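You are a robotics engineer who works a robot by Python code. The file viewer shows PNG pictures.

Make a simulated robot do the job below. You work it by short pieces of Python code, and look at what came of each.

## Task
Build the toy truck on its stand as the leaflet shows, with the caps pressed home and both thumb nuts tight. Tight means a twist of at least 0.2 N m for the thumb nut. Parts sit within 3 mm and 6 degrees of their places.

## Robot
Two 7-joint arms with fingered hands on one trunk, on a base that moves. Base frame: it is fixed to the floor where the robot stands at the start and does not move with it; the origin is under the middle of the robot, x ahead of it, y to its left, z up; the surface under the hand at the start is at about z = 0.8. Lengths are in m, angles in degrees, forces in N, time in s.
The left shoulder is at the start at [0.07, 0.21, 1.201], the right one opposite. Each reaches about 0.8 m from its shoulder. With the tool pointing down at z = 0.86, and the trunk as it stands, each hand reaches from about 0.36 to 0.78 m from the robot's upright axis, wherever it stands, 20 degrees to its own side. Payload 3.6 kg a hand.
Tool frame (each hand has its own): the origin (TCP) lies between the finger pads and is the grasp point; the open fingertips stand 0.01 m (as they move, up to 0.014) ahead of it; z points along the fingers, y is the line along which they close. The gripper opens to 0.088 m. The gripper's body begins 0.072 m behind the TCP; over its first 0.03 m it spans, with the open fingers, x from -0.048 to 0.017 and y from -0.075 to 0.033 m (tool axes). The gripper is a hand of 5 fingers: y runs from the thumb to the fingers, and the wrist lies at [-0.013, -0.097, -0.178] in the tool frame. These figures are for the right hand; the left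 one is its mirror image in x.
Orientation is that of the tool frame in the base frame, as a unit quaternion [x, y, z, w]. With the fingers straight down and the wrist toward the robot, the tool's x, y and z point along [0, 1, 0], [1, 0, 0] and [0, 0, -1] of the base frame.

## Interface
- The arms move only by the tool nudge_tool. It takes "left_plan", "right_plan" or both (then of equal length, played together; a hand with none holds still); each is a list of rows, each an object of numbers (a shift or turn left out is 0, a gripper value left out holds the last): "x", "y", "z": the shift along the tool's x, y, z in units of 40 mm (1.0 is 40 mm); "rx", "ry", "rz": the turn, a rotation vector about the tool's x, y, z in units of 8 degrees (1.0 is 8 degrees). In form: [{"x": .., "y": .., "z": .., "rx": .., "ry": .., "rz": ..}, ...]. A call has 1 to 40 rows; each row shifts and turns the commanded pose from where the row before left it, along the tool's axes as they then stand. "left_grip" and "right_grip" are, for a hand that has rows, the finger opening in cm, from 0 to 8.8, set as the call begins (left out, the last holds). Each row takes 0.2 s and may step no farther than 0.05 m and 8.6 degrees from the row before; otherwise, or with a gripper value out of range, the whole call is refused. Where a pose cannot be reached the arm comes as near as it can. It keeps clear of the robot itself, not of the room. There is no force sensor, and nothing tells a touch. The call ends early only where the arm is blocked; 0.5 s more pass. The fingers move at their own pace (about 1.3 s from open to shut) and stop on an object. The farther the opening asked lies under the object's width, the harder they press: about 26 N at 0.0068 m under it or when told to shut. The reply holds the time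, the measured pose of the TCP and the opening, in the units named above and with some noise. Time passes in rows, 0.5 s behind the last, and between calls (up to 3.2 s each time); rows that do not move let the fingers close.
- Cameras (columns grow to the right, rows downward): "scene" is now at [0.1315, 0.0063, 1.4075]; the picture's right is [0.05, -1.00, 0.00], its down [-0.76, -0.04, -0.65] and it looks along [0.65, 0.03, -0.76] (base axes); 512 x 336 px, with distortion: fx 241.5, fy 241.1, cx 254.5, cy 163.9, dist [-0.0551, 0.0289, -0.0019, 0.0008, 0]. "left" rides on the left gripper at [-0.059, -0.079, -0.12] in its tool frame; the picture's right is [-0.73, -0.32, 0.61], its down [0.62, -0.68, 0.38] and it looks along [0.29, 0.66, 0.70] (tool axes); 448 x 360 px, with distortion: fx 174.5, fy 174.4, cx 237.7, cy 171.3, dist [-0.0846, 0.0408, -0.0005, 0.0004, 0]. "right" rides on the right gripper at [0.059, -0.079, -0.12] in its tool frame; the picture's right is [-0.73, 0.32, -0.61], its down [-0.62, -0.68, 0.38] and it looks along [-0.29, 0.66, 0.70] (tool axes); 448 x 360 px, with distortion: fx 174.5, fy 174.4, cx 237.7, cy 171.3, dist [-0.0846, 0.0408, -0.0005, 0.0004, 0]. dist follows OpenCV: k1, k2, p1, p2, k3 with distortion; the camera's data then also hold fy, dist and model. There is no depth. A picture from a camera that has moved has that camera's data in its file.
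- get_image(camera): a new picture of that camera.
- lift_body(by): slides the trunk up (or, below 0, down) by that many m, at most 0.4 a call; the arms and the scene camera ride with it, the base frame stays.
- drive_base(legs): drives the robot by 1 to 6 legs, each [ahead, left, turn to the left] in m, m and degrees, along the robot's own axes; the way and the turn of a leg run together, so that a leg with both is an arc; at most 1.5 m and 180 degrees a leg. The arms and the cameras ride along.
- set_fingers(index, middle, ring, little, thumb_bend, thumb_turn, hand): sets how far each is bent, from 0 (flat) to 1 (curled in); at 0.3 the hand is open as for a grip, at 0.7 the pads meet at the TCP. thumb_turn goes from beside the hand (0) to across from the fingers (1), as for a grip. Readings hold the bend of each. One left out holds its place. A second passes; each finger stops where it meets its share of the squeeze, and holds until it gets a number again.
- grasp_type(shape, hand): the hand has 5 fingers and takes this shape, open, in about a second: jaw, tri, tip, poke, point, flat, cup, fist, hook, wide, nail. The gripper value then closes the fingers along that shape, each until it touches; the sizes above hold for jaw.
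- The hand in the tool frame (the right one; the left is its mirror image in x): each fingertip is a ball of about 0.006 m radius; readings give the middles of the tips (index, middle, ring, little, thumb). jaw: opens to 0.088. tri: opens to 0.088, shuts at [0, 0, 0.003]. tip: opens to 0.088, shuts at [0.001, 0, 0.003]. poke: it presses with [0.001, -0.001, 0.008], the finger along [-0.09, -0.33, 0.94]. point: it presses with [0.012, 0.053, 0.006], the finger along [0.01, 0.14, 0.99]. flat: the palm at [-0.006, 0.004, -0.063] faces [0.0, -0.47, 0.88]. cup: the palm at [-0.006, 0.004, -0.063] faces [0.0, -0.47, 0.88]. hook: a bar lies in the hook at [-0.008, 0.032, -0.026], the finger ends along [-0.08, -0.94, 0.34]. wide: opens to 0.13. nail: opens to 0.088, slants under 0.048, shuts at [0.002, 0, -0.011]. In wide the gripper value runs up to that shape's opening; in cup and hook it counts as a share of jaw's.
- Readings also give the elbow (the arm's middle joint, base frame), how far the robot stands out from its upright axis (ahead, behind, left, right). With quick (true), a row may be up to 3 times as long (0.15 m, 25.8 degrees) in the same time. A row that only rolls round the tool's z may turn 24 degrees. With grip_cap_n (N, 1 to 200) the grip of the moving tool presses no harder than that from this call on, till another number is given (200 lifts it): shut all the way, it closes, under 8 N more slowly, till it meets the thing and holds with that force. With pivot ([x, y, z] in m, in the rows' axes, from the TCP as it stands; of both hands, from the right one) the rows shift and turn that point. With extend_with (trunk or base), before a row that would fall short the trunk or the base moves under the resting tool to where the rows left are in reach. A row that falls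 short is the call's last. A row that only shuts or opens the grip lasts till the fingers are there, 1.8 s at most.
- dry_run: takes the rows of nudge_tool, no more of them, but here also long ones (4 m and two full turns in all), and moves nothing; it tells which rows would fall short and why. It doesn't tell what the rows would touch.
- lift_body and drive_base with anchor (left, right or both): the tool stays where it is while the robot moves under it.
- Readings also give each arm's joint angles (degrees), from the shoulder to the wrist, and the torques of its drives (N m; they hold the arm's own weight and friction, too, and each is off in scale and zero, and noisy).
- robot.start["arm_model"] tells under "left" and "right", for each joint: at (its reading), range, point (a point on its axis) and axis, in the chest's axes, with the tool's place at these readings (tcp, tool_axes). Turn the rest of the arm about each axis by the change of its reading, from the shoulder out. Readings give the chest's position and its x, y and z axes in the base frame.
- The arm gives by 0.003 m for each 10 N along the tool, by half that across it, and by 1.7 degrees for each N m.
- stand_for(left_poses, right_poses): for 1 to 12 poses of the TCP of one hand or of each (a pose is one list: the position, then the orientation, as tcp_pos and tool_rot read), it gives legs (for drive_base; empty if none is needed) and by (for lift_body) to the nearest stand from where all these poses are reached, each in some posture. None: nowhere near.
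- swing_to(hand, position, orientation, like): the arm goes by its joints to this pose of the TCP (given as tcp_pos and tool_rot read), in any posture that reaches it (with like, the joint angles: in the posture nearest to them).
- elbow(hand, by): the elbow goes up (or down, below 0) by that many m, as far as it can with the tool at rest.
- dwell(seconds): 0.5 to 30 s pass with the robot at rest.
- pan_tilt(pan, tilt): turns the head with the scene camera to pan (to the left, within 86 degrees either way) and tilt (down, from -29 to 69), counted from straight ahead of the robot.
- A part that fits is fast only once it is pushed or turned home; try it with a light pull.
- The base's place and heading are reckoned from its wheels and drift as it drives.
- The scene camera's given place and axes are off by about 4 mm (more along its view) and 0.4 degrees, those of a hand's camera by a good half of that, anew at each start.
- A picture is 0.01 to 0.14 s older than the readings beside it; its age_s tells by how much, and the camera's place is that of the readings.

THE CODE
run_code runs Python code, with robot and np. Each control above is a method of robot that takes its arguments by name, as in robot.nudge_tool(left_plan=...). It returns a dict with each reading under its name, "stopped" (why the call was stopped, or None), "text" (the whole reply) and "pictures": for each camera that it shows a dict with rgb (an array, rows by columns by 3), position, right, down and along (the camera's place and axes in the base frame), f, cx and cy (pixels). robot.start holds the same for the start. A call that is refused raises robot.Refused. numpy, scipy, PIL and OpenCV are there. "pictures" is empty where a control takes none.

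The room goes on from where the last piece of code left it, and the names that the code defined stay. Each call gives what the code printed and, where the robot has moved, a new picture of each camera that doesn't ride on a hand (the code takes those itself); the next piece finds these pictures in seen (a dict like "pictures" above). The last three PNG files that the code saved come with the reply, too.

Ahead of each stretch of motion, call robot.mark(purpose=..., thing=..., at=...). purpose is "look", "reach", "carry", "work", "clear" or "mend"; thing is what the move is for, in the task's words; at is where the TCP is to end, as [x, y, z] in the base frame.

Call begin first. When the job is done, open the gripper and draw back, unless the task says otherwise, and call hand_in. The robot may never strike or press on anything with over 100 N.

Request:
begin()

```text
The code runs in /workdir/runs/start0.
t: 0.0
left_tcp_pos: [0.392, 0.4117, 1.1282]
left_tool_rot: [0.707, 0.707, -0.001, -0.001]
left_grip_width: 0.0878
left_shape: jaw
left_bend: [0.3, 0.3, 0.3, 0.3, 0.3, 0.97]
left_fingertips: [[-0.0051, 0.0492, 0.0015], [0.0096, 0.0506, 0.0026], [0.0228, 0.0504, -0.0007], [0.0356, 0.048, -0.0161], [0.0002, -0.0503, 0.0008]]
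left_joint angles: [-56.8, 78.8, 83.3, 125.6, 84.4, -81.0, 24.7]
left_joint torques: [4.3, 6.38, 5.33, -0.9, -0.22, 0.38, -0.06]
left_elbow: [0.0438, 0.5143, 1.1792]
right_tcp_pos: [0.581, -0.0003, 1.1684]
right_tool_rot: [0.706, 0.708, -0.001, -0.001]
right_grip_width: 0.0876
right_shape: jaw
right_bend: [0.3, 0.3, 0.3, 0.3, 0.3, 0.97]
right_fingertips: [[0.0052, 0.0489, 0.0027], [-0.0088, 0.0494, 0.0028], [-0.023, 0.0497, -0.0006], [-0.0369, 0.0482, -0.0158], [0.0004, -0.0496, 0.001]]
right_joint angles: [112.4, 17.4, -93.8, 85.6, 76.5, -80.9, 69.8]
right_joint torques: [15.74, 1.01, 5.61, -1.48, -0.26, 0.04, 0.05]
right_elbow: [0.352, -0.2745, 1.315]
trunk travel left (down, up): [-0.737, 0.203]
robot x, y, heading: [-0.0008, 0.0016, -0.1]
stands out: [0.645, 0.267, 0.581, 0.335]
chest position: [0.0027, 0.0015, 1.2012]
chest axes: [[1.0, 0.0, -0.0023], [0.0, 1.0, -0.0015], [0.0023, 0.0015, 1.0]]
head pan, tilt: [3.1, 49.3]
at 0 s; pictures: scene
```

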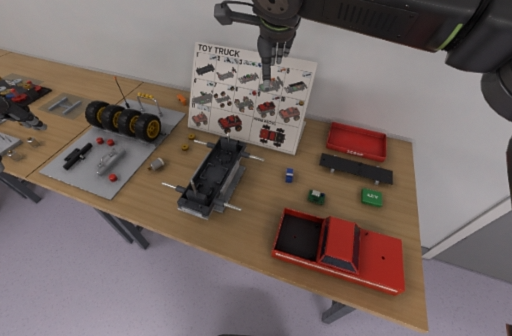

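```python
from PIL import Image
import cv2
print(robot.start.keys())
print(robot.start['arm_model'])
def save(p,name,scale=3,crop=None):
    a=p['rgb']
    im=Image.fromarray(np.asarray(a).astype(np.uint8))
    if crop: im=im.crop(crop)
    im=im.resize((int(im.width*scale),int(im.height*scale)),Image.LANCZOS)
    im.save(name)
r=robot.get_image(camera='scene')
print(r.keys()); p=r['pictures']['scene']; print({k:v for k,v in p.items() if k!='rgb'})
save(p,'s.png')
r=robot.get_image(camera='left'); save(r['pictures']['left'],'l.png');print({k:v for k,v in r['pictures']['left'].items() if k!='rgb'})
r=robot.get_image(camera='right'); save(r['pictures']['right'],'r.png');print({k:v for k,v in r['pictures']['right'].items() if k!='rgb'})
```

```text
dict_keys(['stopped', 'text', 't', 'left_tcp_pos', 'left_tool_rot', 'left_grip_width', 'left_shape', 'left_bend', 'left_fingertips', 'left_joint angles', 'left_joint torques', 'left_elbow', 'right_tcp_pos', 'right_tool_rot', 'right_grip_width', 'right_shape', 'right_bend', 'right_fingertips', 'right_joint angles', 'right_joint torques', 'right_elbow', 'trunk travel left (down, up)', 'robot x, y, heading', 'stands out', 'chest position', 'chest axes', 'head pan, tilt', 'pictures', 'arm_model'])
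{'left': {'at': [-56.84, 78.78, 83.26, 125.59, 84.4, -80.98, 24.67], 'range': [[-66.0, 170.0], [-23.0, 147.0], [-147.0, 147.0], [2.0, 144.0], [-164.0, 164.0], [-81.0, 81.0], [-172.0, 172.0]], 'point': [[0.0672, 0.1406, 0.0005], [0.0672, 0.2085, 0.0006], [0.0523, 0.2988, -0.0091], [0.0429, 0.5151, -0.019], [0.1294, 0.503, 0.0247], [0.2896, 0.421, 0.1072], [0.3229, 0.421, 0.0634]], 'axis': [[0.0, -1.0, -0.0015], [0.5488, 0.0012, -0.8359], [0.1627, -0.981, 0.1054], [0.4488, -0.0215, -0.8934], [-0.8093, 0.4142, -0.4165], [-0.3334, -0.9077, -0.2548], [-0.6045, -0.0016, 0.7966]], 'slides': [False, False, False, False, False, False, False], 'tcp': [0.3871, 0.4088, -0.0703], 'tool_axes': [[0.0011, 1.0, 0.0028], [1.0, -0.0011, 0.0033], [0.0033, 0.0028, -1.0]]}, 'right': {'at': [112.36, 17.36, -93.81, 85.62, 76.48, -80.89, 69.82], 'range': [[-66.0, 170.0], [-23.0, 147.0], [-147.0, 147.0], [2.0, 144.0], [-164.0, 164.0], [-81.0, 81.0], [-172.0, 172.0]], 'point': [[0.0672, -0.1441, 0.0001], [0.0672, -0.212, 0.0], [0.1484, -0.2396, 0.0336], [0.3465, -0.276, 0.1135], [0.4056, -0.2005, 0.1315], [0.4783, -0.017, 0.1477], [0.5115, -0.0169, 0.1039]], 'axis': [[0.0, -1.0, -0.0015], [0.3826, 0.0013, -0.9239], [0.8818, -0.2989, 0.3647], [-0.3634, 0.0621, 0.9295], [0.3669, 0.9267, 0.0816], [0.7477, -0.346, 0.5669], [0.6046, 0.0016, -0.7965]], 'slides': [False, False, False, False, False, False, False], 'tcp': [0.5758, -0.004, -0.0298], 'tool_axes': [[-0.0001, 1.0, 0.0019], [1.0, 0.0, 0.0035], [0.0035, 0.0019, -1.0]]}}
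dict_keys(['stopped', 'text', 'taken', 'pictures'])
{'position': array([0.1315, 0.0063, 1.4075]), 'right': array([ 0.0536, -0.9986,  0.0013]), 'down': array([-0.759 , -0.0416, -0.6498]), 'along': array([ 0.6489,  0.0338, -0.7601]), 'f': 241.5, 'cx': 254.5, 'cy': 163.9, 'fy': 241.1, 'dist': array([-0.0551,  0.0289, -0.0019,  0.0008,  0.    ]), 'model': 'radial', 'age_s': 0.016}
{'position': array([0.3134, 0.3517, 1.2475]), 'right': array([-0.3261, -0.7248, -0.6069]), 'down': array([-0.6801,  0.6258, -0.3819]), 'along': array([ 0.6566,  0.2882, -0.6969]), 'f': 174.5, 'cx': 237.7, 'cy': 171.3, 'fy': 174.4, 'dist': array([-0.0846,  0.0408, -0.0005,  0.0004,  0.    ]), 'model': 'radial', 'age_s': 0.021}
{'position': array([0.5018, 0.06  , 1.2887]), 'right': array([ 0.3226, -0.7262,  0.6071]), 'down': array([-0.6816, -0.6233, -0.3834]), 'along': array([ 0.6568, -0.2901, -0.6961]), 'f': 174.5, 'cx': 237.7, 'cy': 171.3, 'fy': 174.4, 'dist': array([-0.0846,  0.0408, -0.0005,  0.0004,  0.    ]), 'model': 'radial', 'age_s': 0.049}
at 0 s; pictures: s.png, l.png, r.png
```

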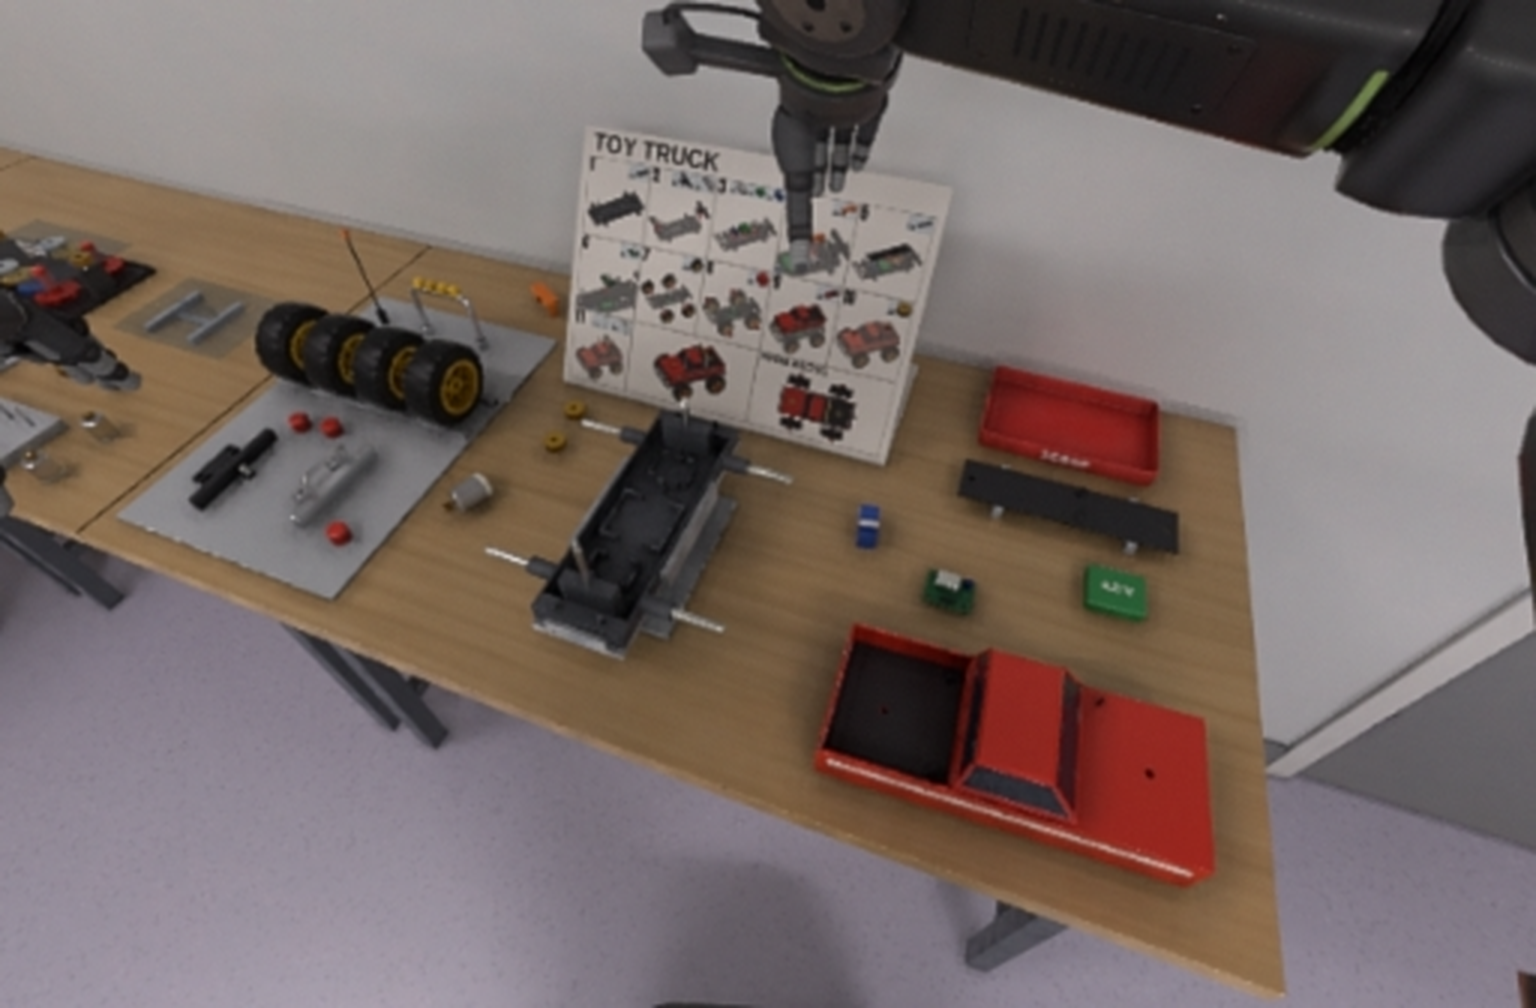

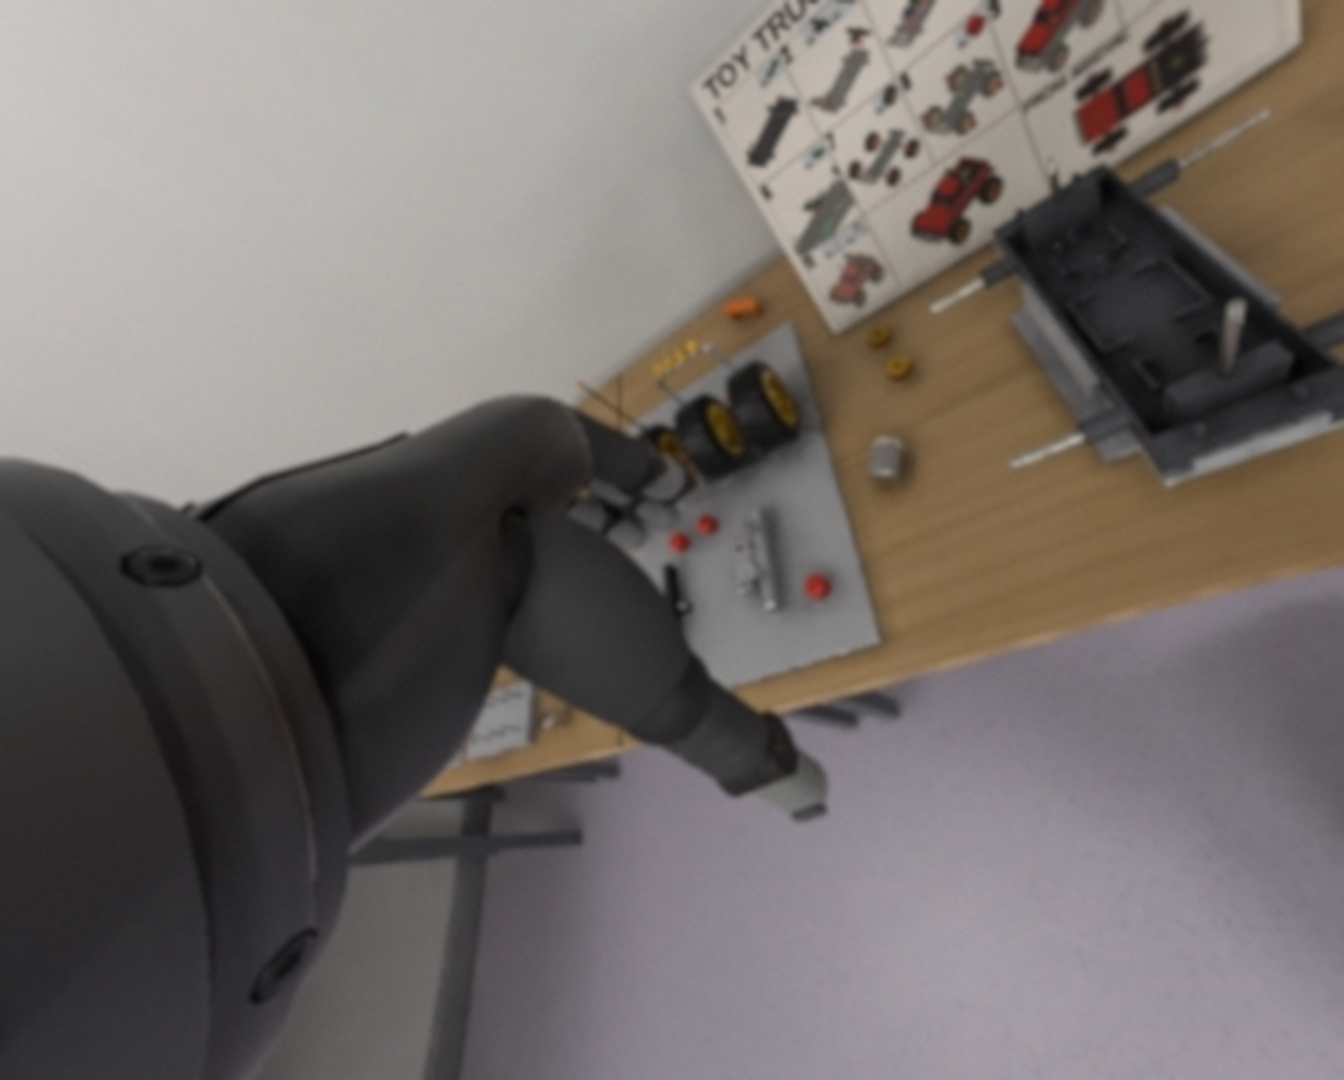

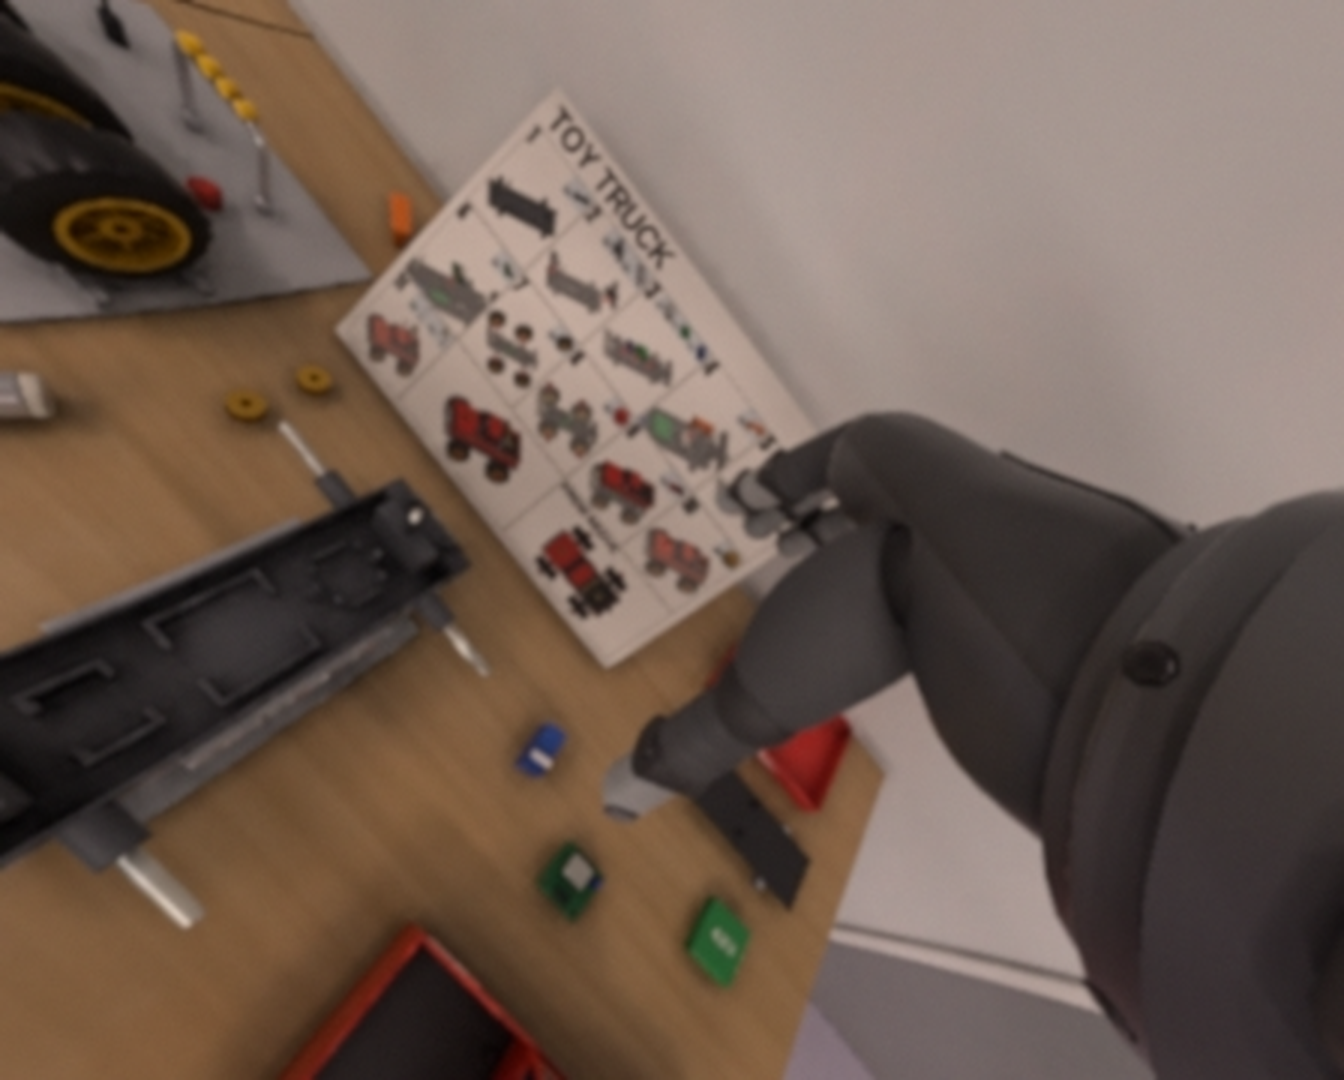

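```python
import time, os
from scipy.spatial.transform import Rotation as Rot
np.set_printoptions(precision=4,suppress=True,linewidth=150)
def grab(cam,n=6):
    ps=[robot.get_image(camera=cam)['pictures'][cam] for i in range(n)]
    p=dict(ps[-1]); p['rgb']=np.mean([q['rgb'].astype(float) for q in ps],0)
    for k in ['position','right','down','along']:
        p[k]=np.mean([q[k] for q in ps],0)
    p['cam']=cam
    return p
def camR(p):
    R=np.stack([p['right'],p['down'],p['along']],1).astype(float)
    U,_,V=np.linalg.svd(R); return U@V
def K(p): return np.array([[p['f'],0,p['cx']],[0,p['fy'],p['cy']],[0,0,1.]])
def proj(p,X):
    X=np.asarray(X,float); sh=X.shape[:-1]; X=X.reshape(-1,3)
    c=(X-p['position'])@camR(p)
    x=c[:,0]/c[:,2]; y=c[:,1]/c[:,2]; k1,k2,p1,p2,k3=p['dist']; r2=x*x+y*y
    d=1+k1*r2+k2*r2*r2+k3*r2**3
    xd=x*d+2*p1*x*y+p2*(r2+2*x*x); yd=y*d+p1*(r2+2*y*y)+2*p2*x*y
    return np.stack([xd*p['f']+p['cx'],yd*p['fy']+p['cy']],-1).reshape(sh+(2,))
def ray(p,uv):
    n=cv2.undistortPointsIter(np.array([[uv]],float),K(p),np.array(p['dist'],float),None,None,(cv2.TERM_CRITERIA_COUNT|cv2.TERM_CRITERIA_EPS,100,1e-9))[0,0]
    d=camR(p)@np.array([n[0],n[1],1.]); return d/np.linalg.norm(d)
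def onz(p,uv,z):
    d=ray(p,uv); o=p['position']; return o+d*(z-o[2])/d[2]
def tri(obs):
    A=np.zeros((3,3));b=np.zeros(3)
    for p,uv in obs:
        d=ray(p,uv);M=np.eye(3)-np.outer(d,d);A+=M;b+=M@p['position']
    X=np.linalg.solve(A,b)
    return X,[np.round(proj(p,X)-np.array(uv),1) for p,uv in obs]
def up(uv,s,o=(0,0)):  # coords in upscaled picture -> pixel coords
    return ((uv[0]+0.5)/s-0.5+o[0],(uv[1]+0.5)/s-0.5+o[1])
S0=grab('scene',12);L0=grab('left',12);R0=grab('right',12)
# leaflet corners
for nm,s,l,r in [('TL',(587,127),(690,88),(560,89)),('BL',(565,381),(837,334),(334,329)),('BR',(884,463),(1301,45),(608,668))]:
    print(nm,tri([(S0,up(s,3)),(L0,up(l,3)),(R0,up(r,3))]))
for nm,s,l,r in [('nut1',(574,408),(879,335),(314,378)),('nut2',(554,441),(898,367),(246,403)),('axle FL tip',(583,422),(933,310),(282,425)),('axle FR tip',(791,480),(1268,113),(486,673)),('orange',(545,297),(742,307),(400,216))]:
    print(nm,tri([(S0,up(s,3)),(L0,up(l,3)),(R0,up(r,3))]))
print(tri([(S0,up((1237,426),3)),(R0,up((884,771),3))]))
save(S0,'s.png',8,(180,35,325,160))
```

```text
TL (array([0.9493, 0.2454, 1.0692]), [array([ 0.8, -1. ]), array([0.8, 0.9]), array([-1.1, -1.2])])
BL (array([0.811 , 0.2897, 0.8148]), [array([ 0.6, -0.7]), array([0. , 0.5]), array([-0.7,  0.1])])
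BR (array([ 0.6953, -0.1032,  0.8119]), [array([ 1.3, -0.9]), array([-2.2,  1. ]), array([-1.6,  0.9])])
nut1 (array([0.7548, 0.2618, 0.8217]), [array([ 1.2, -0.6]), array([0.1, 0.6]), array([-1.5, -0.5])])
nut2 (array([0.7025, 0.2735, 0.819 ]), [array([ 1.3, -0.8]), array([0.1, 0.9]), array([-1.7, -0.5])])
axle FL tip (array([0.6821, 0.2254, 0.8704]), [array([ 1.4, -0.7]), array([-0.1,  0.7]), array([-1.9, -0.4])])
axle FR tip (array([0.6148, 0.0007, 0.8685]), [array([ 1.4, -1.2]), array([-1.8,  1.5]), array([-1.9,  1. ])])
orange (array([0.9641, 0.3502, 0.8328]), [array([ 0.6, -0.8]), array([0.5, 0.7]), array([-0.8, -0.6])])
(array([ 0.8078, -0.554 ,  0.7856]), [array([ 0.7, -0.8]), array([-0.8,  0.1])])
at 0 s; pictures: s.png
```

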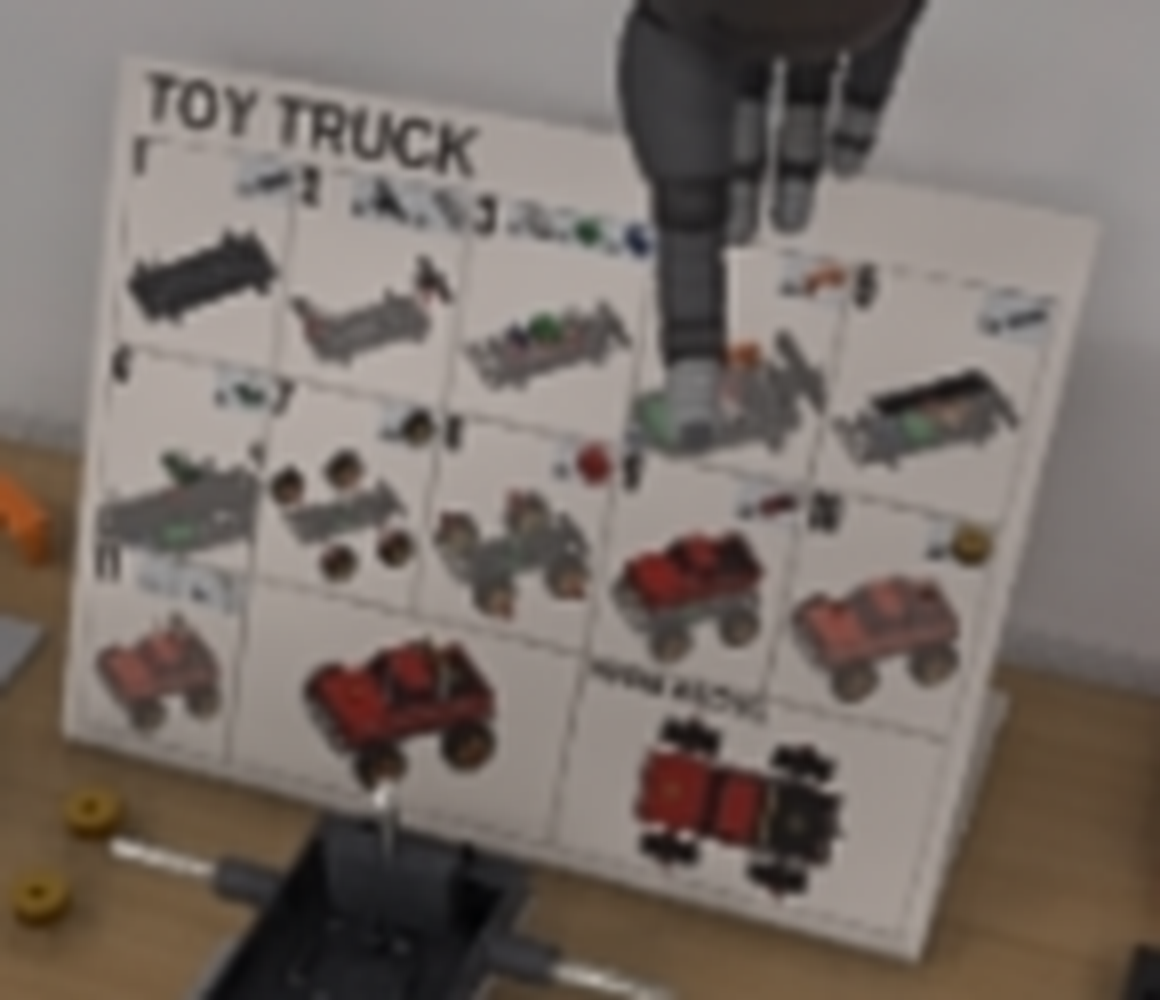

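```python
from PIL import ImageDraw
def plane_view(p,o,ex,ey,w,h,res,interp=cv2.INTER_CUBIC):
    # picture with top-left at o, right=ex, down=ey
    u,v=np.meshgrid(np.arange(int(w/res))*res,np.arange(int(h/res))*res)
    X=np.asarray(o)+u[...,None]*np.asarray(ex)+v[...,None]*np.asarray(ey)
    uv=proj(p,X).astype(np.float32)
    c=(X-p['position'])@camR(p)
    bad=(c[...,2]<=0.001)|(np.hypot(c[...,0],c[...,1])>2.0*c[...,2])
    uv[bad]=-100
    return cv2.remap(p['rgb'].astype(np.float32),uv[...,0],uv[...,1],interp)
def sv(a,name,g=1.0):
    a=np.clip(a,0,255)
    if g!=1: a=255*(a/255)**g
    Image.fromarray(a.astype(np.uint8)).save(name)
for z in [0.80,0.81]:
    print(z,[onz(S0,up(q,3),z) for q in [(1237,426),(1283,993),(77,529),(429,247),(700,772)]])
def topview(p,x0,x1,y0,y1,z,res,name=None,g=1,grid=0.1):
    a=plane_view(p,[x1,y1,z],[0,-1,0],[-1,0,0],y1-y0,x1-x0,res)
    a=255*(np.clip(a,0,255)/255)**g
    im=Image.fromarray(a.astype(np.uint8)); d=ImageDraw.Draw(im)
    if grid:
        for x in np.arange(np.ceil(x0/grid)*grid,x1,grid):
            d.line([(0,(x1-x)/res),(12,(x1-x)/res)],fill=(0,255,255)); d.text((14,(x1-x)/res-5),'%.3f'%x,fill=(0,255,255))
            for y in np.arange(np.ceil(y0/grid)*grid,y1,grid):
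                u,v=(y1-y)/res,(x1-x)/res; d.line([(u-3,v),(u+3,v)],fill=(0,255,255)); d.line([(u,v-3),(u,v+3)],fill=(0,255,255))
        for y in np.arange(np.ceil(y0/grid)*grid,y1,grid):
            d.text(((y1-y)/res-12,2),'%.3f'%y,fill=(0,255,255))
    if name: im.save(name)
    return im
topview(S0,0.1,1.3,-0.7,1.3,0.81,0.00125,'t.png')
save(S0,'s.png',8,(0,60,190,210))
save(S0,'s2.png',8,(260,110,420,300))
```

```text
0.8 [array([ 0.7879, -0.5368,  0.8   ]), array([ 0.2045, -0.3563,  0.8   ]), array([0.5557, 0.7749, 0.8   ]), array([1.1324, 0.5919, 0.8   ]), array([0.34  , 0.0707, 0.8   ])]
0.81 [array([ 0.7771, -0.5279,  0.81  ]), array([ 0.2033, -0.3504,  0.81  ]), array([0.5487, 0.7622, 0.81  ]), array([1.1159, 0.5823, 0.81  ]), array([0.3365, 0.0697, 0.81  ])]
at 0 s; pictures: t.png, s.png, s2.png
```

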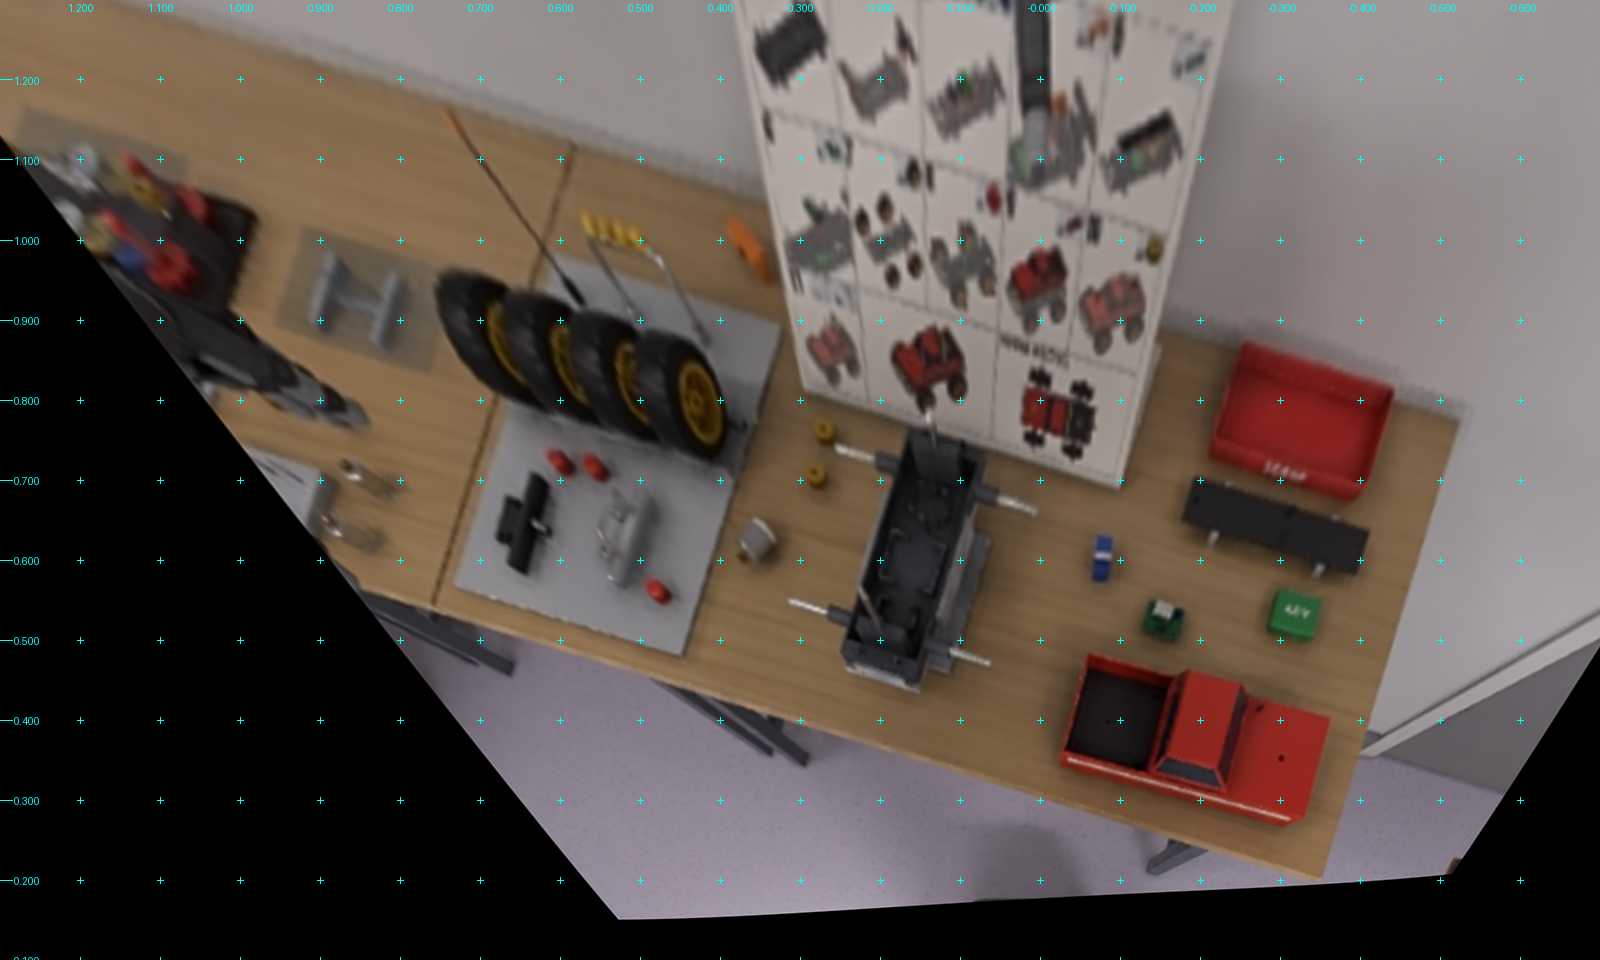

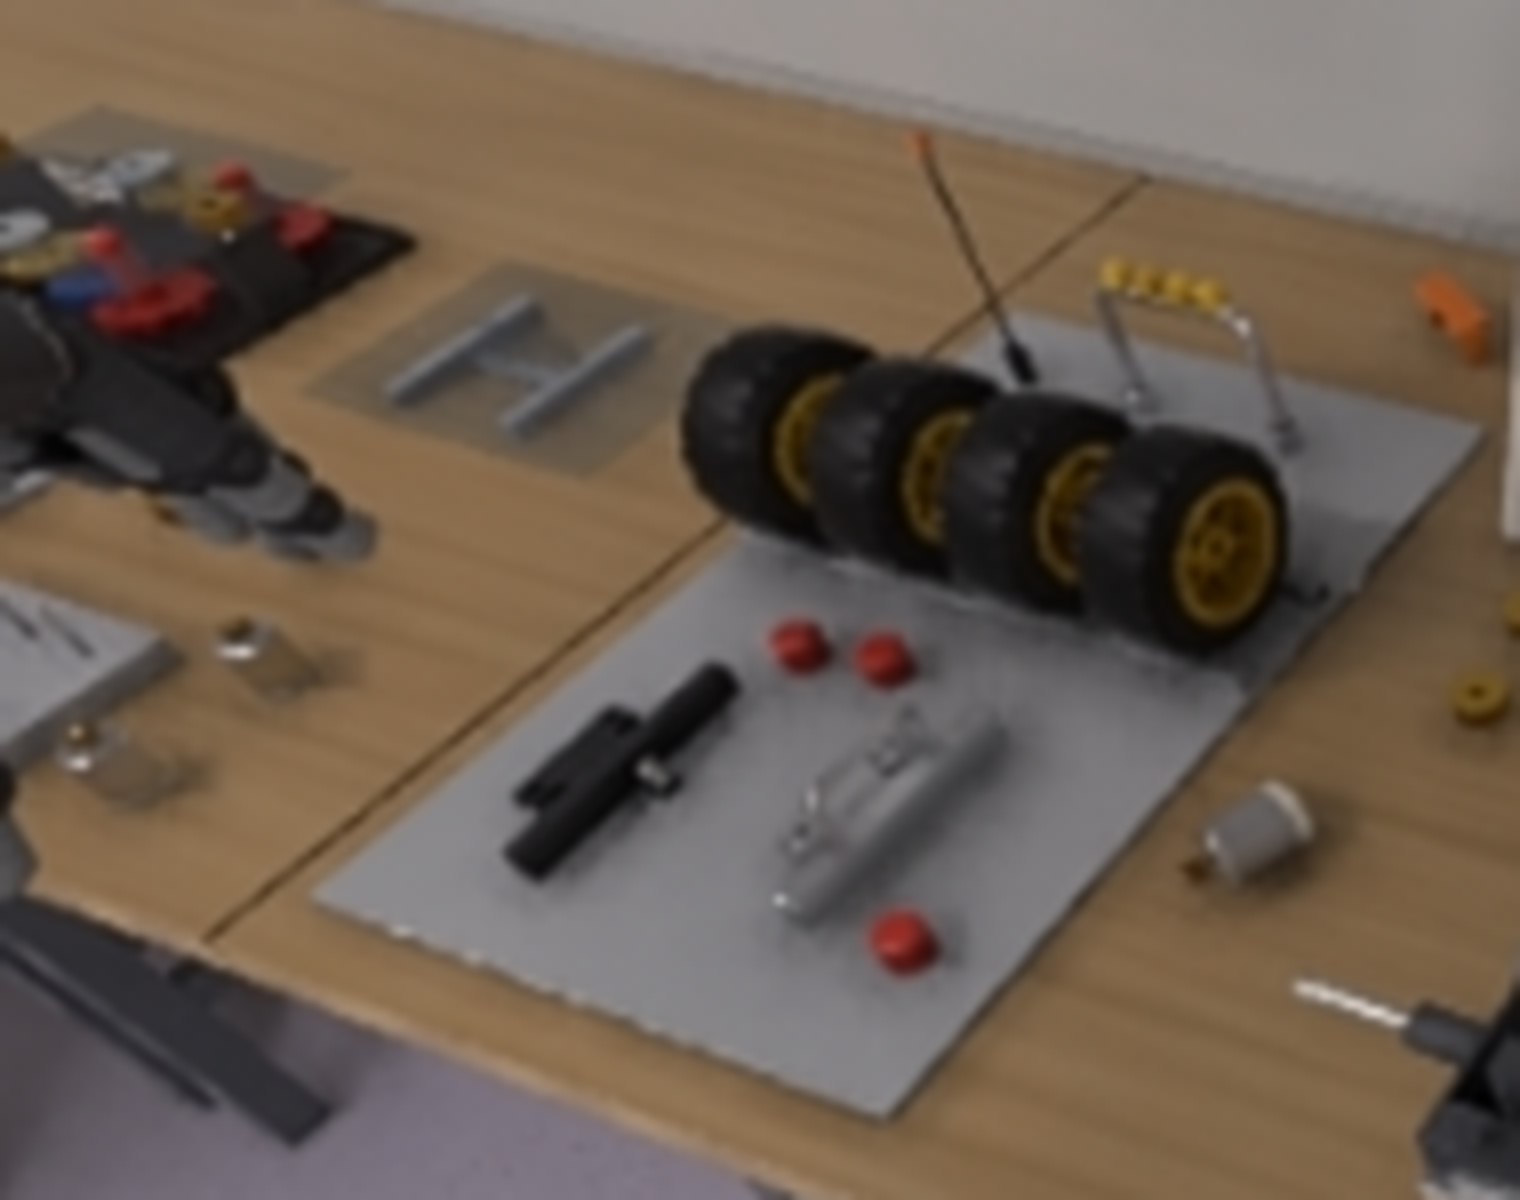

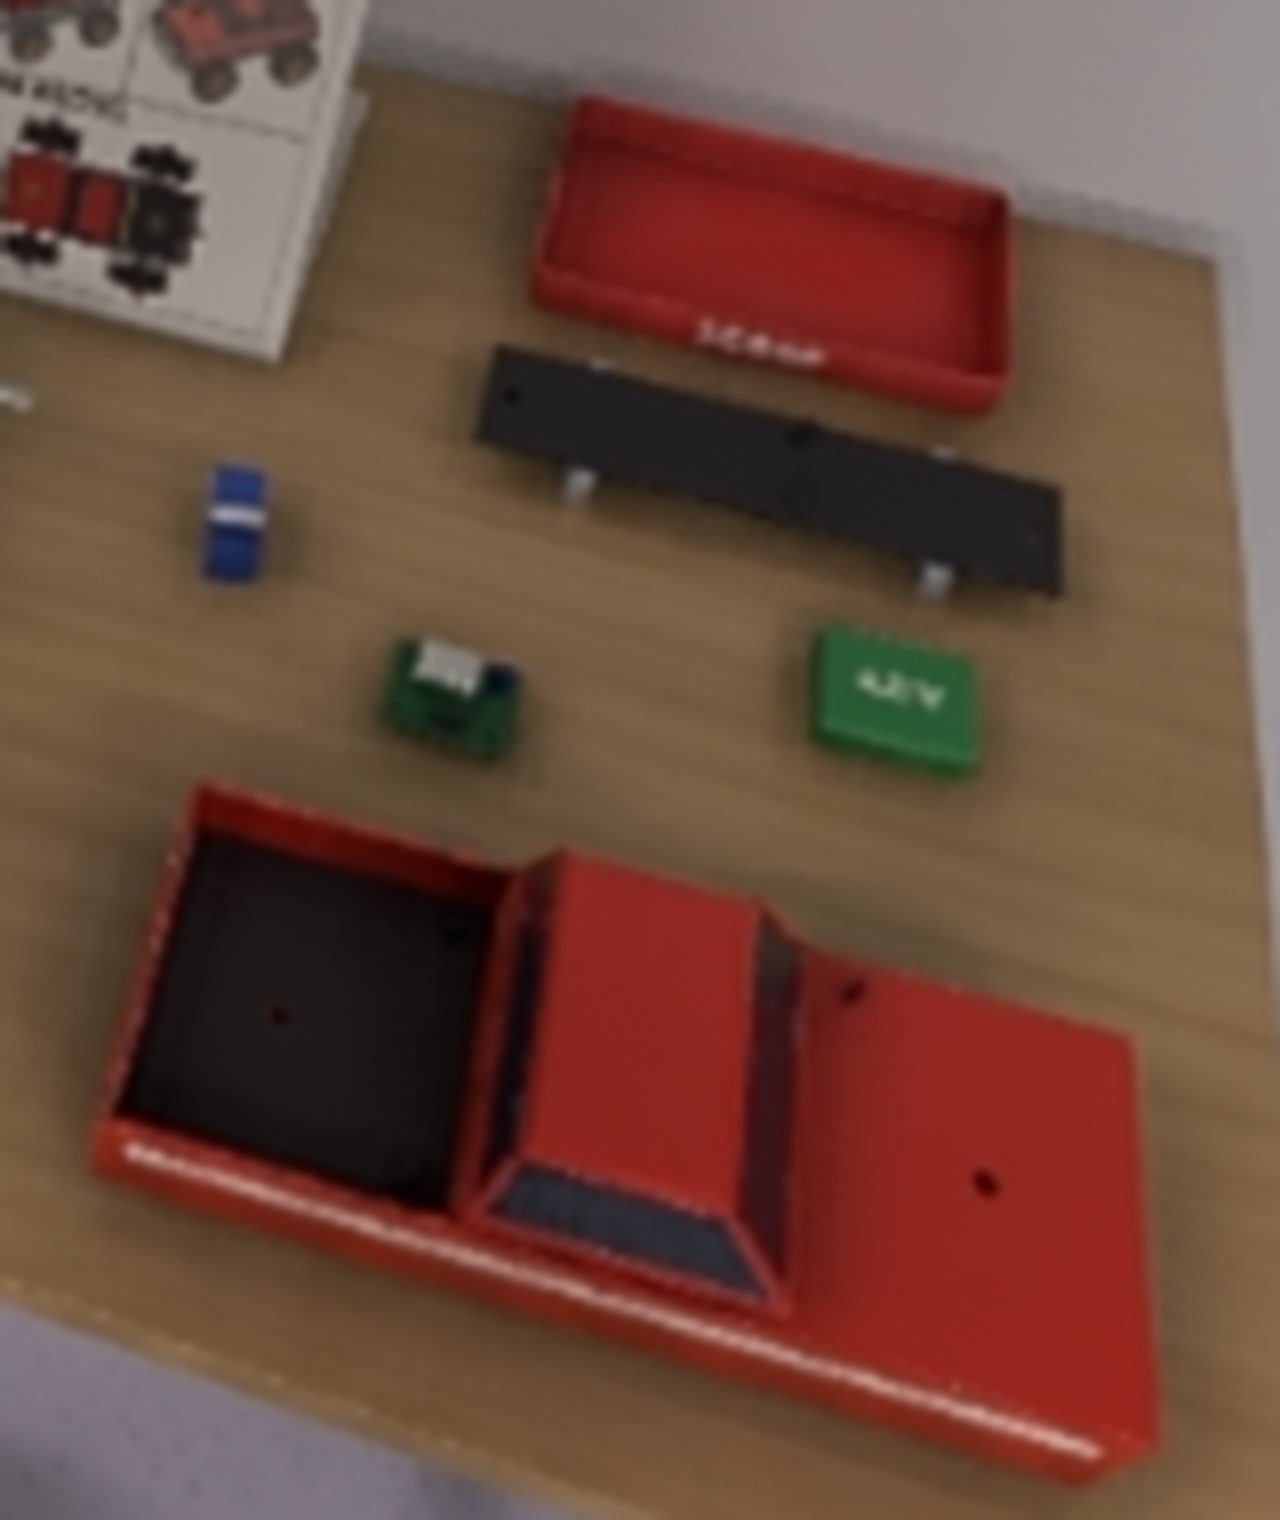

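```python
t0=time.time()
rs=[robot.get_image(camera='right') for i in range(8)]
print(time.time()-t0)
print(rs[0]['text'], rs[0]['taken'])
for r in rs:
    p=r['pictures']['right']; print(p['position'],p['along'],p['age_s'])
a=np.array([r['pictures']['right']['rgb'].astype(float) for r in rs]); print(a.std(0).mean())
rs=[robot.get_image(camera='scene') for i in range(8)]
for r in rs[:4]:
    p=r['pictures']['scene']; print(p['position'],p['along'],p['age_s'])
a=np.array([r['pictures']['scene']['rgb'].astype(float) for r in rs]); print(a.std(0).mean())
print([m for m in dir(robot) if not m.startswith('_')])
print(os.cpu_count())
import importlib
for m in ['mujoco','torch','skimage','matplotlib','numba','trimesh']:
    print(m, importlib.util.find_spec(m) is not None)
```

```text
3.259157180786133
taken 
[0.5018 0.06   1.2887] [ 0.6568 -0.2901 -0.6961] 0.049
[0.5018 0.06   1.2887] [ 0.6568 -0.2901 -0.6961] 0.049
[0.5018 0.06   1.2887] [ 0.6568 -0.2901 -0.6961] 0.049
[0.5018 0.06   1.2887] [ 0.6568 -0.2901 -0.6961] 0.049
[0.5018 0.06   1.2887] [ 0.6568 -0.2901 -0.6961] 0.049
[0.5018 0.06   1.2887] [ 0.6568 -0.2901 -0.6961] 0.049
[0.5018 0.06   1.2887] [ 0.6568 -0.2901 -0.6961] 0.049
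[0.5018 0.06   1.2887] [ 0.6568 -0.2901 -0.6961] 0.049
4.697236992375688
[0.1315 0.0063 1.4075] [ 0.6489  0.0338 -0.7601] 0.016
[0.1315 0.0063 1.4075] [ 0.6489  0.0338 -0.7601] 0.016
[0.1315 0.0063 1.4075] [ 0.6489  0.0338 -0.7601] 0.016
[0.1315 0.0063 1.4075] [ 0.6489  0.0338 -0.7601] 0.016
0.6928734142543888
['Refused', 'start']
2
mujoco True
torch False
skimage False
matplotlib False
numba False
trimesh False
at 0 s; pictures: none, as the robot has not moved
```

```python
from scipy.optimize import least_squares
from scipy.spatial.transform import Slerp
import pickle
AM=robot.start['arm_model']
last=dict(robot.start)
def Rq(q): return Rot.from_quat(q).as_matrix()
def qR(R): return Rot.from_matrix(R).as_quat()
def Rv(v): return Rot.from_rotvec(np.radians(np.asarray(v,float))).as_matrix()
def Rz(a): return Rv([0,0,a])
def Rx(a): return Rv([a,0,0])
def Ry(a): return Rv([0,a,0])
def rv(R): return np.degrees(Rot.from_matrix(R).as_rotvec())
DOWN=np.array([[0,1,0],[1,0,0],[0,0,-1.]]).T
def meas(h,r=None):
    r=r or last
    return np.array(r[h+'_tcp_pos'],float),Rq(r[h+'_tool_rot'])
cmd={h:meas(h) for h in ('left','right')}
def rodr(a,t):
    Kx=np.array([[0,-a[2],a[1]],[a[2],0,-a[0]],[-a[1],a[0],0]]); return np.eye(3)+np.sin(t)*Kx+(1-np.cos(t))*Kx@Kx
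_A={h:dict(at=np.array(AM[h]['at']),pt=np.array(AM[h]['point']),ax=np.array([np.array(a)/np.linalg.norm(a) for a in AM[h]['axis']]),tcp=np.array(AM[h]['tcp']),R=np.array(AM[h]['tool_axes']).T,rng=np.array(AM[h]['range'])) for h in AM}
for h in _A:
    U,_,V=np.linalg.svd(_A[h]['R']); _A[h]['R']=U@V
def fk(h,q,full=False):
    A=_A[h]; R=np.eye(3); t=np.zeros(3); pts=[];axs=[]
    for i in range(7):
        pts.append(R@A['pt'][i]+t); axs.append(R@A['ax'][i])
        Ri=rodr(A['ax'][i],np.radians(q[i]-A['at'][i])); ti=A['pt'][i]-Ri@A['pt'][i]
        t=R@ti+t; R=R@Ri
    if full: return R@A['tcp']+t,R@A['R'],np.array(pts),np.array(axs)
    return R@A['tcp']+t,R@A['R']
def chest(r=None):
    r=r or last
    Rc=np.array(r['chest axes']).T; U,_,V=np.linalg.svd(Rc)
    return np.array(r['chest position']),U@V
def ik(h,p,R,q0=None,ch=None,marg=0.0,w=0.002,it=80):
    c,Rc=ch or chest()
    p=Rc.T@(np.asarray(p)-c); R=Rc.T@R
    q=np.array(q0 if q0 is not None else last[h+'_joint angles'],float); rng=_A[h]['rng']; lo=rng[:,0]+marg; hi=rng[:,1]-marg
    q=np.clip(q,lo,hi); mid=(lo+hi)/2; half=(hi-lo)/2
    for k in range(it):
        pp,RR,pts,axs=fk(h,q,True)
        e=np.r_[p-pp,0.2*Rot.from_matrix(R@RR.T).as_rotvec()]
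        J=np.vstack([np.cross(axs,pp-pts).T,0.2*axs.T])
        free=np.ones(7,bool)
        g=-w*20*((q-mid)/half)**5 if k<it-15 else np.zeros(7)
        for _ in range(3):
            Jf=J*free; Ji=Jf.T@np.linalg.inv(Jf@Jf.T+1e-4*np.eye(6))
            dq=Ji@e+(np.eye(7)-Ji@Jf)@(g*free)
            bad=((q<=lo+1e-6)&(dq<0))|((q>=hi-1e-6)&(dq>0))
            if not (bad&free).any(): break
            free&=~bad
        m=np.abs(dq).max()
        if m>0.3: dq*=0.3/m
        q=np.clip(q+np.degrees(dq),lo,hi)
    pp,RR,pts,axs=fk(h,q,True)
    return q,np.linalg.norm(p-pp),np.linalg.norm(rv(R@RR.T)),Rc@pts[3]+c
for h in ('left','right'):
    c,Rc=chest(); p,R=fk(h,last[h+'_joint angles']); print(Rc@p+c, meas(h)[0], rv((Rc@R)@meas(h)[1].T))
    print(fk(h,np.zeros(7),True)[2])
print(ik('right',[0.5,-0.1,0.9],DOWN))
print(ik('left',[0.5,0.3,0.9],DOWN))
print(robot.dry_run(right_plan=[{'z':3.0}])['text'])
```

```text
[0.3897 0.4101 1.1299] [0.392  0.4117 1.1282] [ 0.0849 -0.2807 -0.0556]
[[ 0.0672  0.1406  0.0005]
 [ 0.0672  0.2085  0.0006]
 [ 0.0674  0.2087 -0.0914]
 [ 0.097   0.209  -0.3061]
 [ 0.0681  0.2091 -0.3994]
 [ 0.0685  0.2094 -0.5974]
 [ 0.0687  0.2094 -0.6524]]
[ 0.5786 -0.0029  1.1706] [ 0.581  -0.0003  1.1684] [ 0.0421 -0.2531 -0.1993]
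[[ 0.0672 -0.1441  0.0001]
 [ 0.0672 -0.212  -0.    ]
 [ 0.0674 -0.2119 -0.0921]
 [ 0.0971 -0.2116 -0.3068]
 [ 0.0682 -0.2114 -0.3999]
 [ 0.0687 -0.2112 -0.598 ]
 [ 0.0688 -0.2111 -0.6529]]
(array([  86.3122,   38.0503, -109.5407,  115.4895,   38.2651,  -69.5221,   93.4386]), np.float64(8.326672684688674e-17), np.float64(1.222199805940039e-14), array([ 0.3273, -0.378 ,  1.1751]))
(array([-57.5512, 125.9336,  21.9129, 115.1866,  35.0038, -32.988 ,  94.5377]), np.float64(7.850462293418876e-17), np.float64(1.951918803484069e-14), array([0.2438, 0.452 , 1.2799]))
every row is in reach
right fingertips at the last pose, as now bent (base frame): [[0.629, 0.003, 1.047], [0.63, -0.011, 1.046], [0.63, -0.025, 1.049], [0.628, -0.038, 1.065], [0.53, -0.002, 1.048]]
at 0 s; pictures: scene
```

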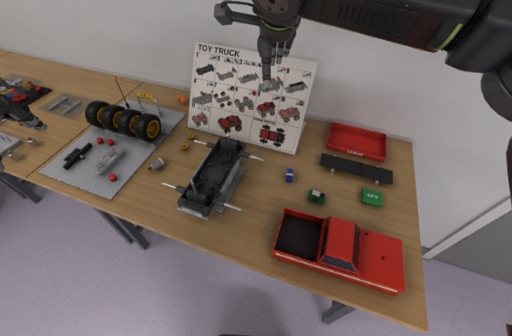

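```python
NL=tri([(S0,up((487,550),3)),(L0,up((1012,465),3))]);print(NL)
NR=tri([(S0,up((722,629),3)),(R0,up((195,921),3))]);print(NR)
for z in (0.868,):
    A=np.array([onz(S0,up(q,3),z) for q in [(583,422),(791,480),(487,550),(722,629)]]);print(A,A.mean(0))
print('feet',[onz(S0,up(q,3),0.03) for q in [(440,740),(978,962),(112,602),(395,722)]])
print('base?',onz(S0,up((740,1003),3),0.3),onz(S0,up((740,1003),3),1.2))
u=np.array([np.cos(np.radians(17)),-np.sin(np.radians(17)),0]);v=np.array([-u[1],u[0],0])
C=A.mean(0)
def T(X): X=np.asarray(X)-C; return np.round([X@u,X@v],3)
for nm,q,z in [('motor',(470,492),0.82),('orange',(545,297),0.825),('nut1',(574,408),0.82),('rearbump',(233,468),0.82),('frontbump',(332,485),0.82),('cap',(340,533),0.82),('cap',(299,422),0.82),('w1',(447,383),0.86),('w4',(290,340),0.86),('rollbar',(455,335),0.81),('ant',(385,322),0.81),('servo',(868,527),0.82),('pcb',(948,590),0.82),('bat',(1115,590),0.82),('deck',(1068,505),0.82),('body',(1020,720),0.89),('leafBL',(565,381),0.812),('leafBR',(884,463),0.812),('edge',(700,772),0.81)]:
    print(nm,T(onz(S0,up(q,3),z)))
print(T([0,0,0]))
```

```text
(array([0.5075, 0.2803, 0.873 ]), [array([ 0.3, -0.9]), array([0.6, 1. ])])
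(array([0.4434, 0.0532, 0.8609]), [array([ 2.2, -0.2]), array([-4.8, -0.3])])
[[0.6811 0.2301 0.868 ]
 [0.6101 0.0049 0.868 ]
 [0.5081 0.2828 0.868 ]
 [0.4384 0.0581 0.868 ]] [0.5594 0.144  0.868 ]
feet [array([0.6338, 0.6686, 0.03  ]), array([ 0.3165, -0.3342,  0.03  ]), array([0.897 , 1.5273, 0.03  ]), array([0.6638, 0.7717, 0.03  ])]
base? [0.2195 0.0412 0.3   ] [0.148  0.0128 1.2   ]
motor [-0.006  0.213]
orange [0.33  0.323]
nut1 [0.15  0.173]
rearbump [-0.069  0.488]
frontbump [-0.05   0.363]
cap [-0.1    0.308]
cap [0.016 0.471]
w1 [0.101 0.305]
w4 [0.102 0.542]
rollbar [0.23  0.406]
ant [0.222 0.517]
servo [ 0.096 -0.201]
pcb [ 0.048 -0.293]
bat [ 0.103 -0.446]
deck [ 0.197 -0.393]
body [-0.098 -0.362]
leafBL [0.196 0.215]
leafBR [ 0.197 -0.194]
edge [-0.191 -0.136]
[-0.493 -0.301]
at 0 s; pictures: none, as the robot has not moved
```

```python
LOG=[]
def upd(r):
    global last
    last=dict(r); LOG.append({k:v for k,v in r.items() if k!='pictures'})
    if r.get('stopped'): print('STOPPED:',r['stopped'])
    return r
def resync(h=None):
    for hh in ([h] if h else ['left','right']): cmd[hh]=meas(hh)
robot.mark(purpose='reach',thing='toy truck on its stand',at=[0.62,0.125,1.168])
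r=upd(robot.drive_base(legs=[[0.0176,0.302,-17.0]]))
print(r['text']); resync()
```

```text
t: 2.4
left_tcp_pos: [0.5621, 0.5721, 1.1287]
left_tool_rot: [0.807, 0.59, 0.0, -0.001]
left_grip_width: 0.0878
left_shape: jaw
left_bend: [0.3, 0.3, 0.3, 0.3, 0.3, 0.97]
left_fingertips: [[-0.0051, 0.0492, 0.0015], [0.0096, 0.0506, 0.0026], [0.0228, 0.0504, -0.0007], [0.0356, 0.048, -0.0161], [0.0002, -0.0503, 0.0008]]
left_joint angles: [-56.8, 78.9, 83.3, 125.6, 84.4, -81.1, 24.8]
left_joint torques: [3.86, 6.0, 5.22, -1.12, -0.15, 0.47, -0.09]
left_elbow: [0.2606, 0.7799, 1.1832]
right_tcp_pos: [0.6169, 0.1213, 1.1679]
right_tool_rot: [0.807, 0.591, -0.001, 0.0]
right_grip_width: 0.0876
right_shape: jaw
right_bend: [0.3, 0.3, 0.3, 0.3, 0.3, 0.97]
right_fingertips: [[0.0052, 0.0489, 0.0027], [-0.0088, 0.0494, 0.0028], [-0.023, 0.0497, -0.0006], [-0.0369, 0.0482, -0.0158], [0.0004, -0.0496, 0.001]]
right_joint angles: [112.3, 17.4, -93.8, 85.6, 76.5, -80.9, 69.7]
right_joint torques: [15.2, 0.3, 5.55, -1.7, -0.22, -0.02, 0.05]
right_elbow: [0.3126, -0.0704, 1.3137]
trunk travel left (down, up): [-0.737, 0.203]
robot x, y, heading: [0.0617, 0.2983, -17.7]
stands out: [0.645, 0.267, 0.58, 0.338]
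chest position: [0.0668, 0.2989, 1.2012]
chest axes: [[0.9539, -0.3, -0.0024], [0.3, 0.9539, 0.0001], [0.0023, -0.0008, 1.0]]
head pan, tilt: [3.1, 49.3]
at 2 s; pictures: scene
```

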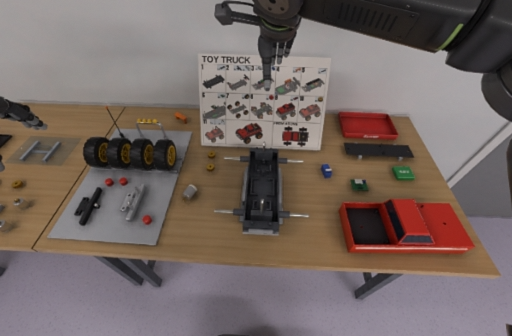

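```python
# working frame W: x=u (depth), y=v (left), origin under chassis centre
WO=np.array([0.5594,0.144,0.]); WR=Rz(-17.0)
def b2w(p,R=None):
    q=WR.T@(np.asarray(p,float)-WO); return q if R is None else (q,WR.T@R)
def w2b(p,R=None):
    q=WR@np.asarray(p,float)+WO; return q if R is None else (q,WR@R)
def toW(p):
    p=dict(p); p['position']=b2w(p['position'])
    for k in ('right','down','along'): p[k]=WR.T@p[k]
    return p
PICS={}
def shot(cam,n=6,name=None):
    p=toW(grab(cam,n)); p['t']=last['t']; p['read']={k:v for k,v in last.items() if k!='pictures'}
    p['raw']=(p['position'].copy(),camR(p))
    if name: PICS[name]=p; p['name']=name
    return p
for nm,p in (('S0',S0),('L0',L0),('R0',R0)):
    q=toW(p); q['raw']=(q['position'].copy(),camR(q)); q['name']=nm; PICS[nm]=q
S0,L0,R0=PICS['S0'],PICS['L0'],PICS['R0']
S1=shot('scene',8,'S1');L1=shot('left',16,'L1');R1=shot('right',24,'R1')
save(S1,'s.png',3);save(L1,'l.png',3);save(R1,'r.png',3)
```

```text
at 2 s; pictures: s.png, l.png, r.png
```

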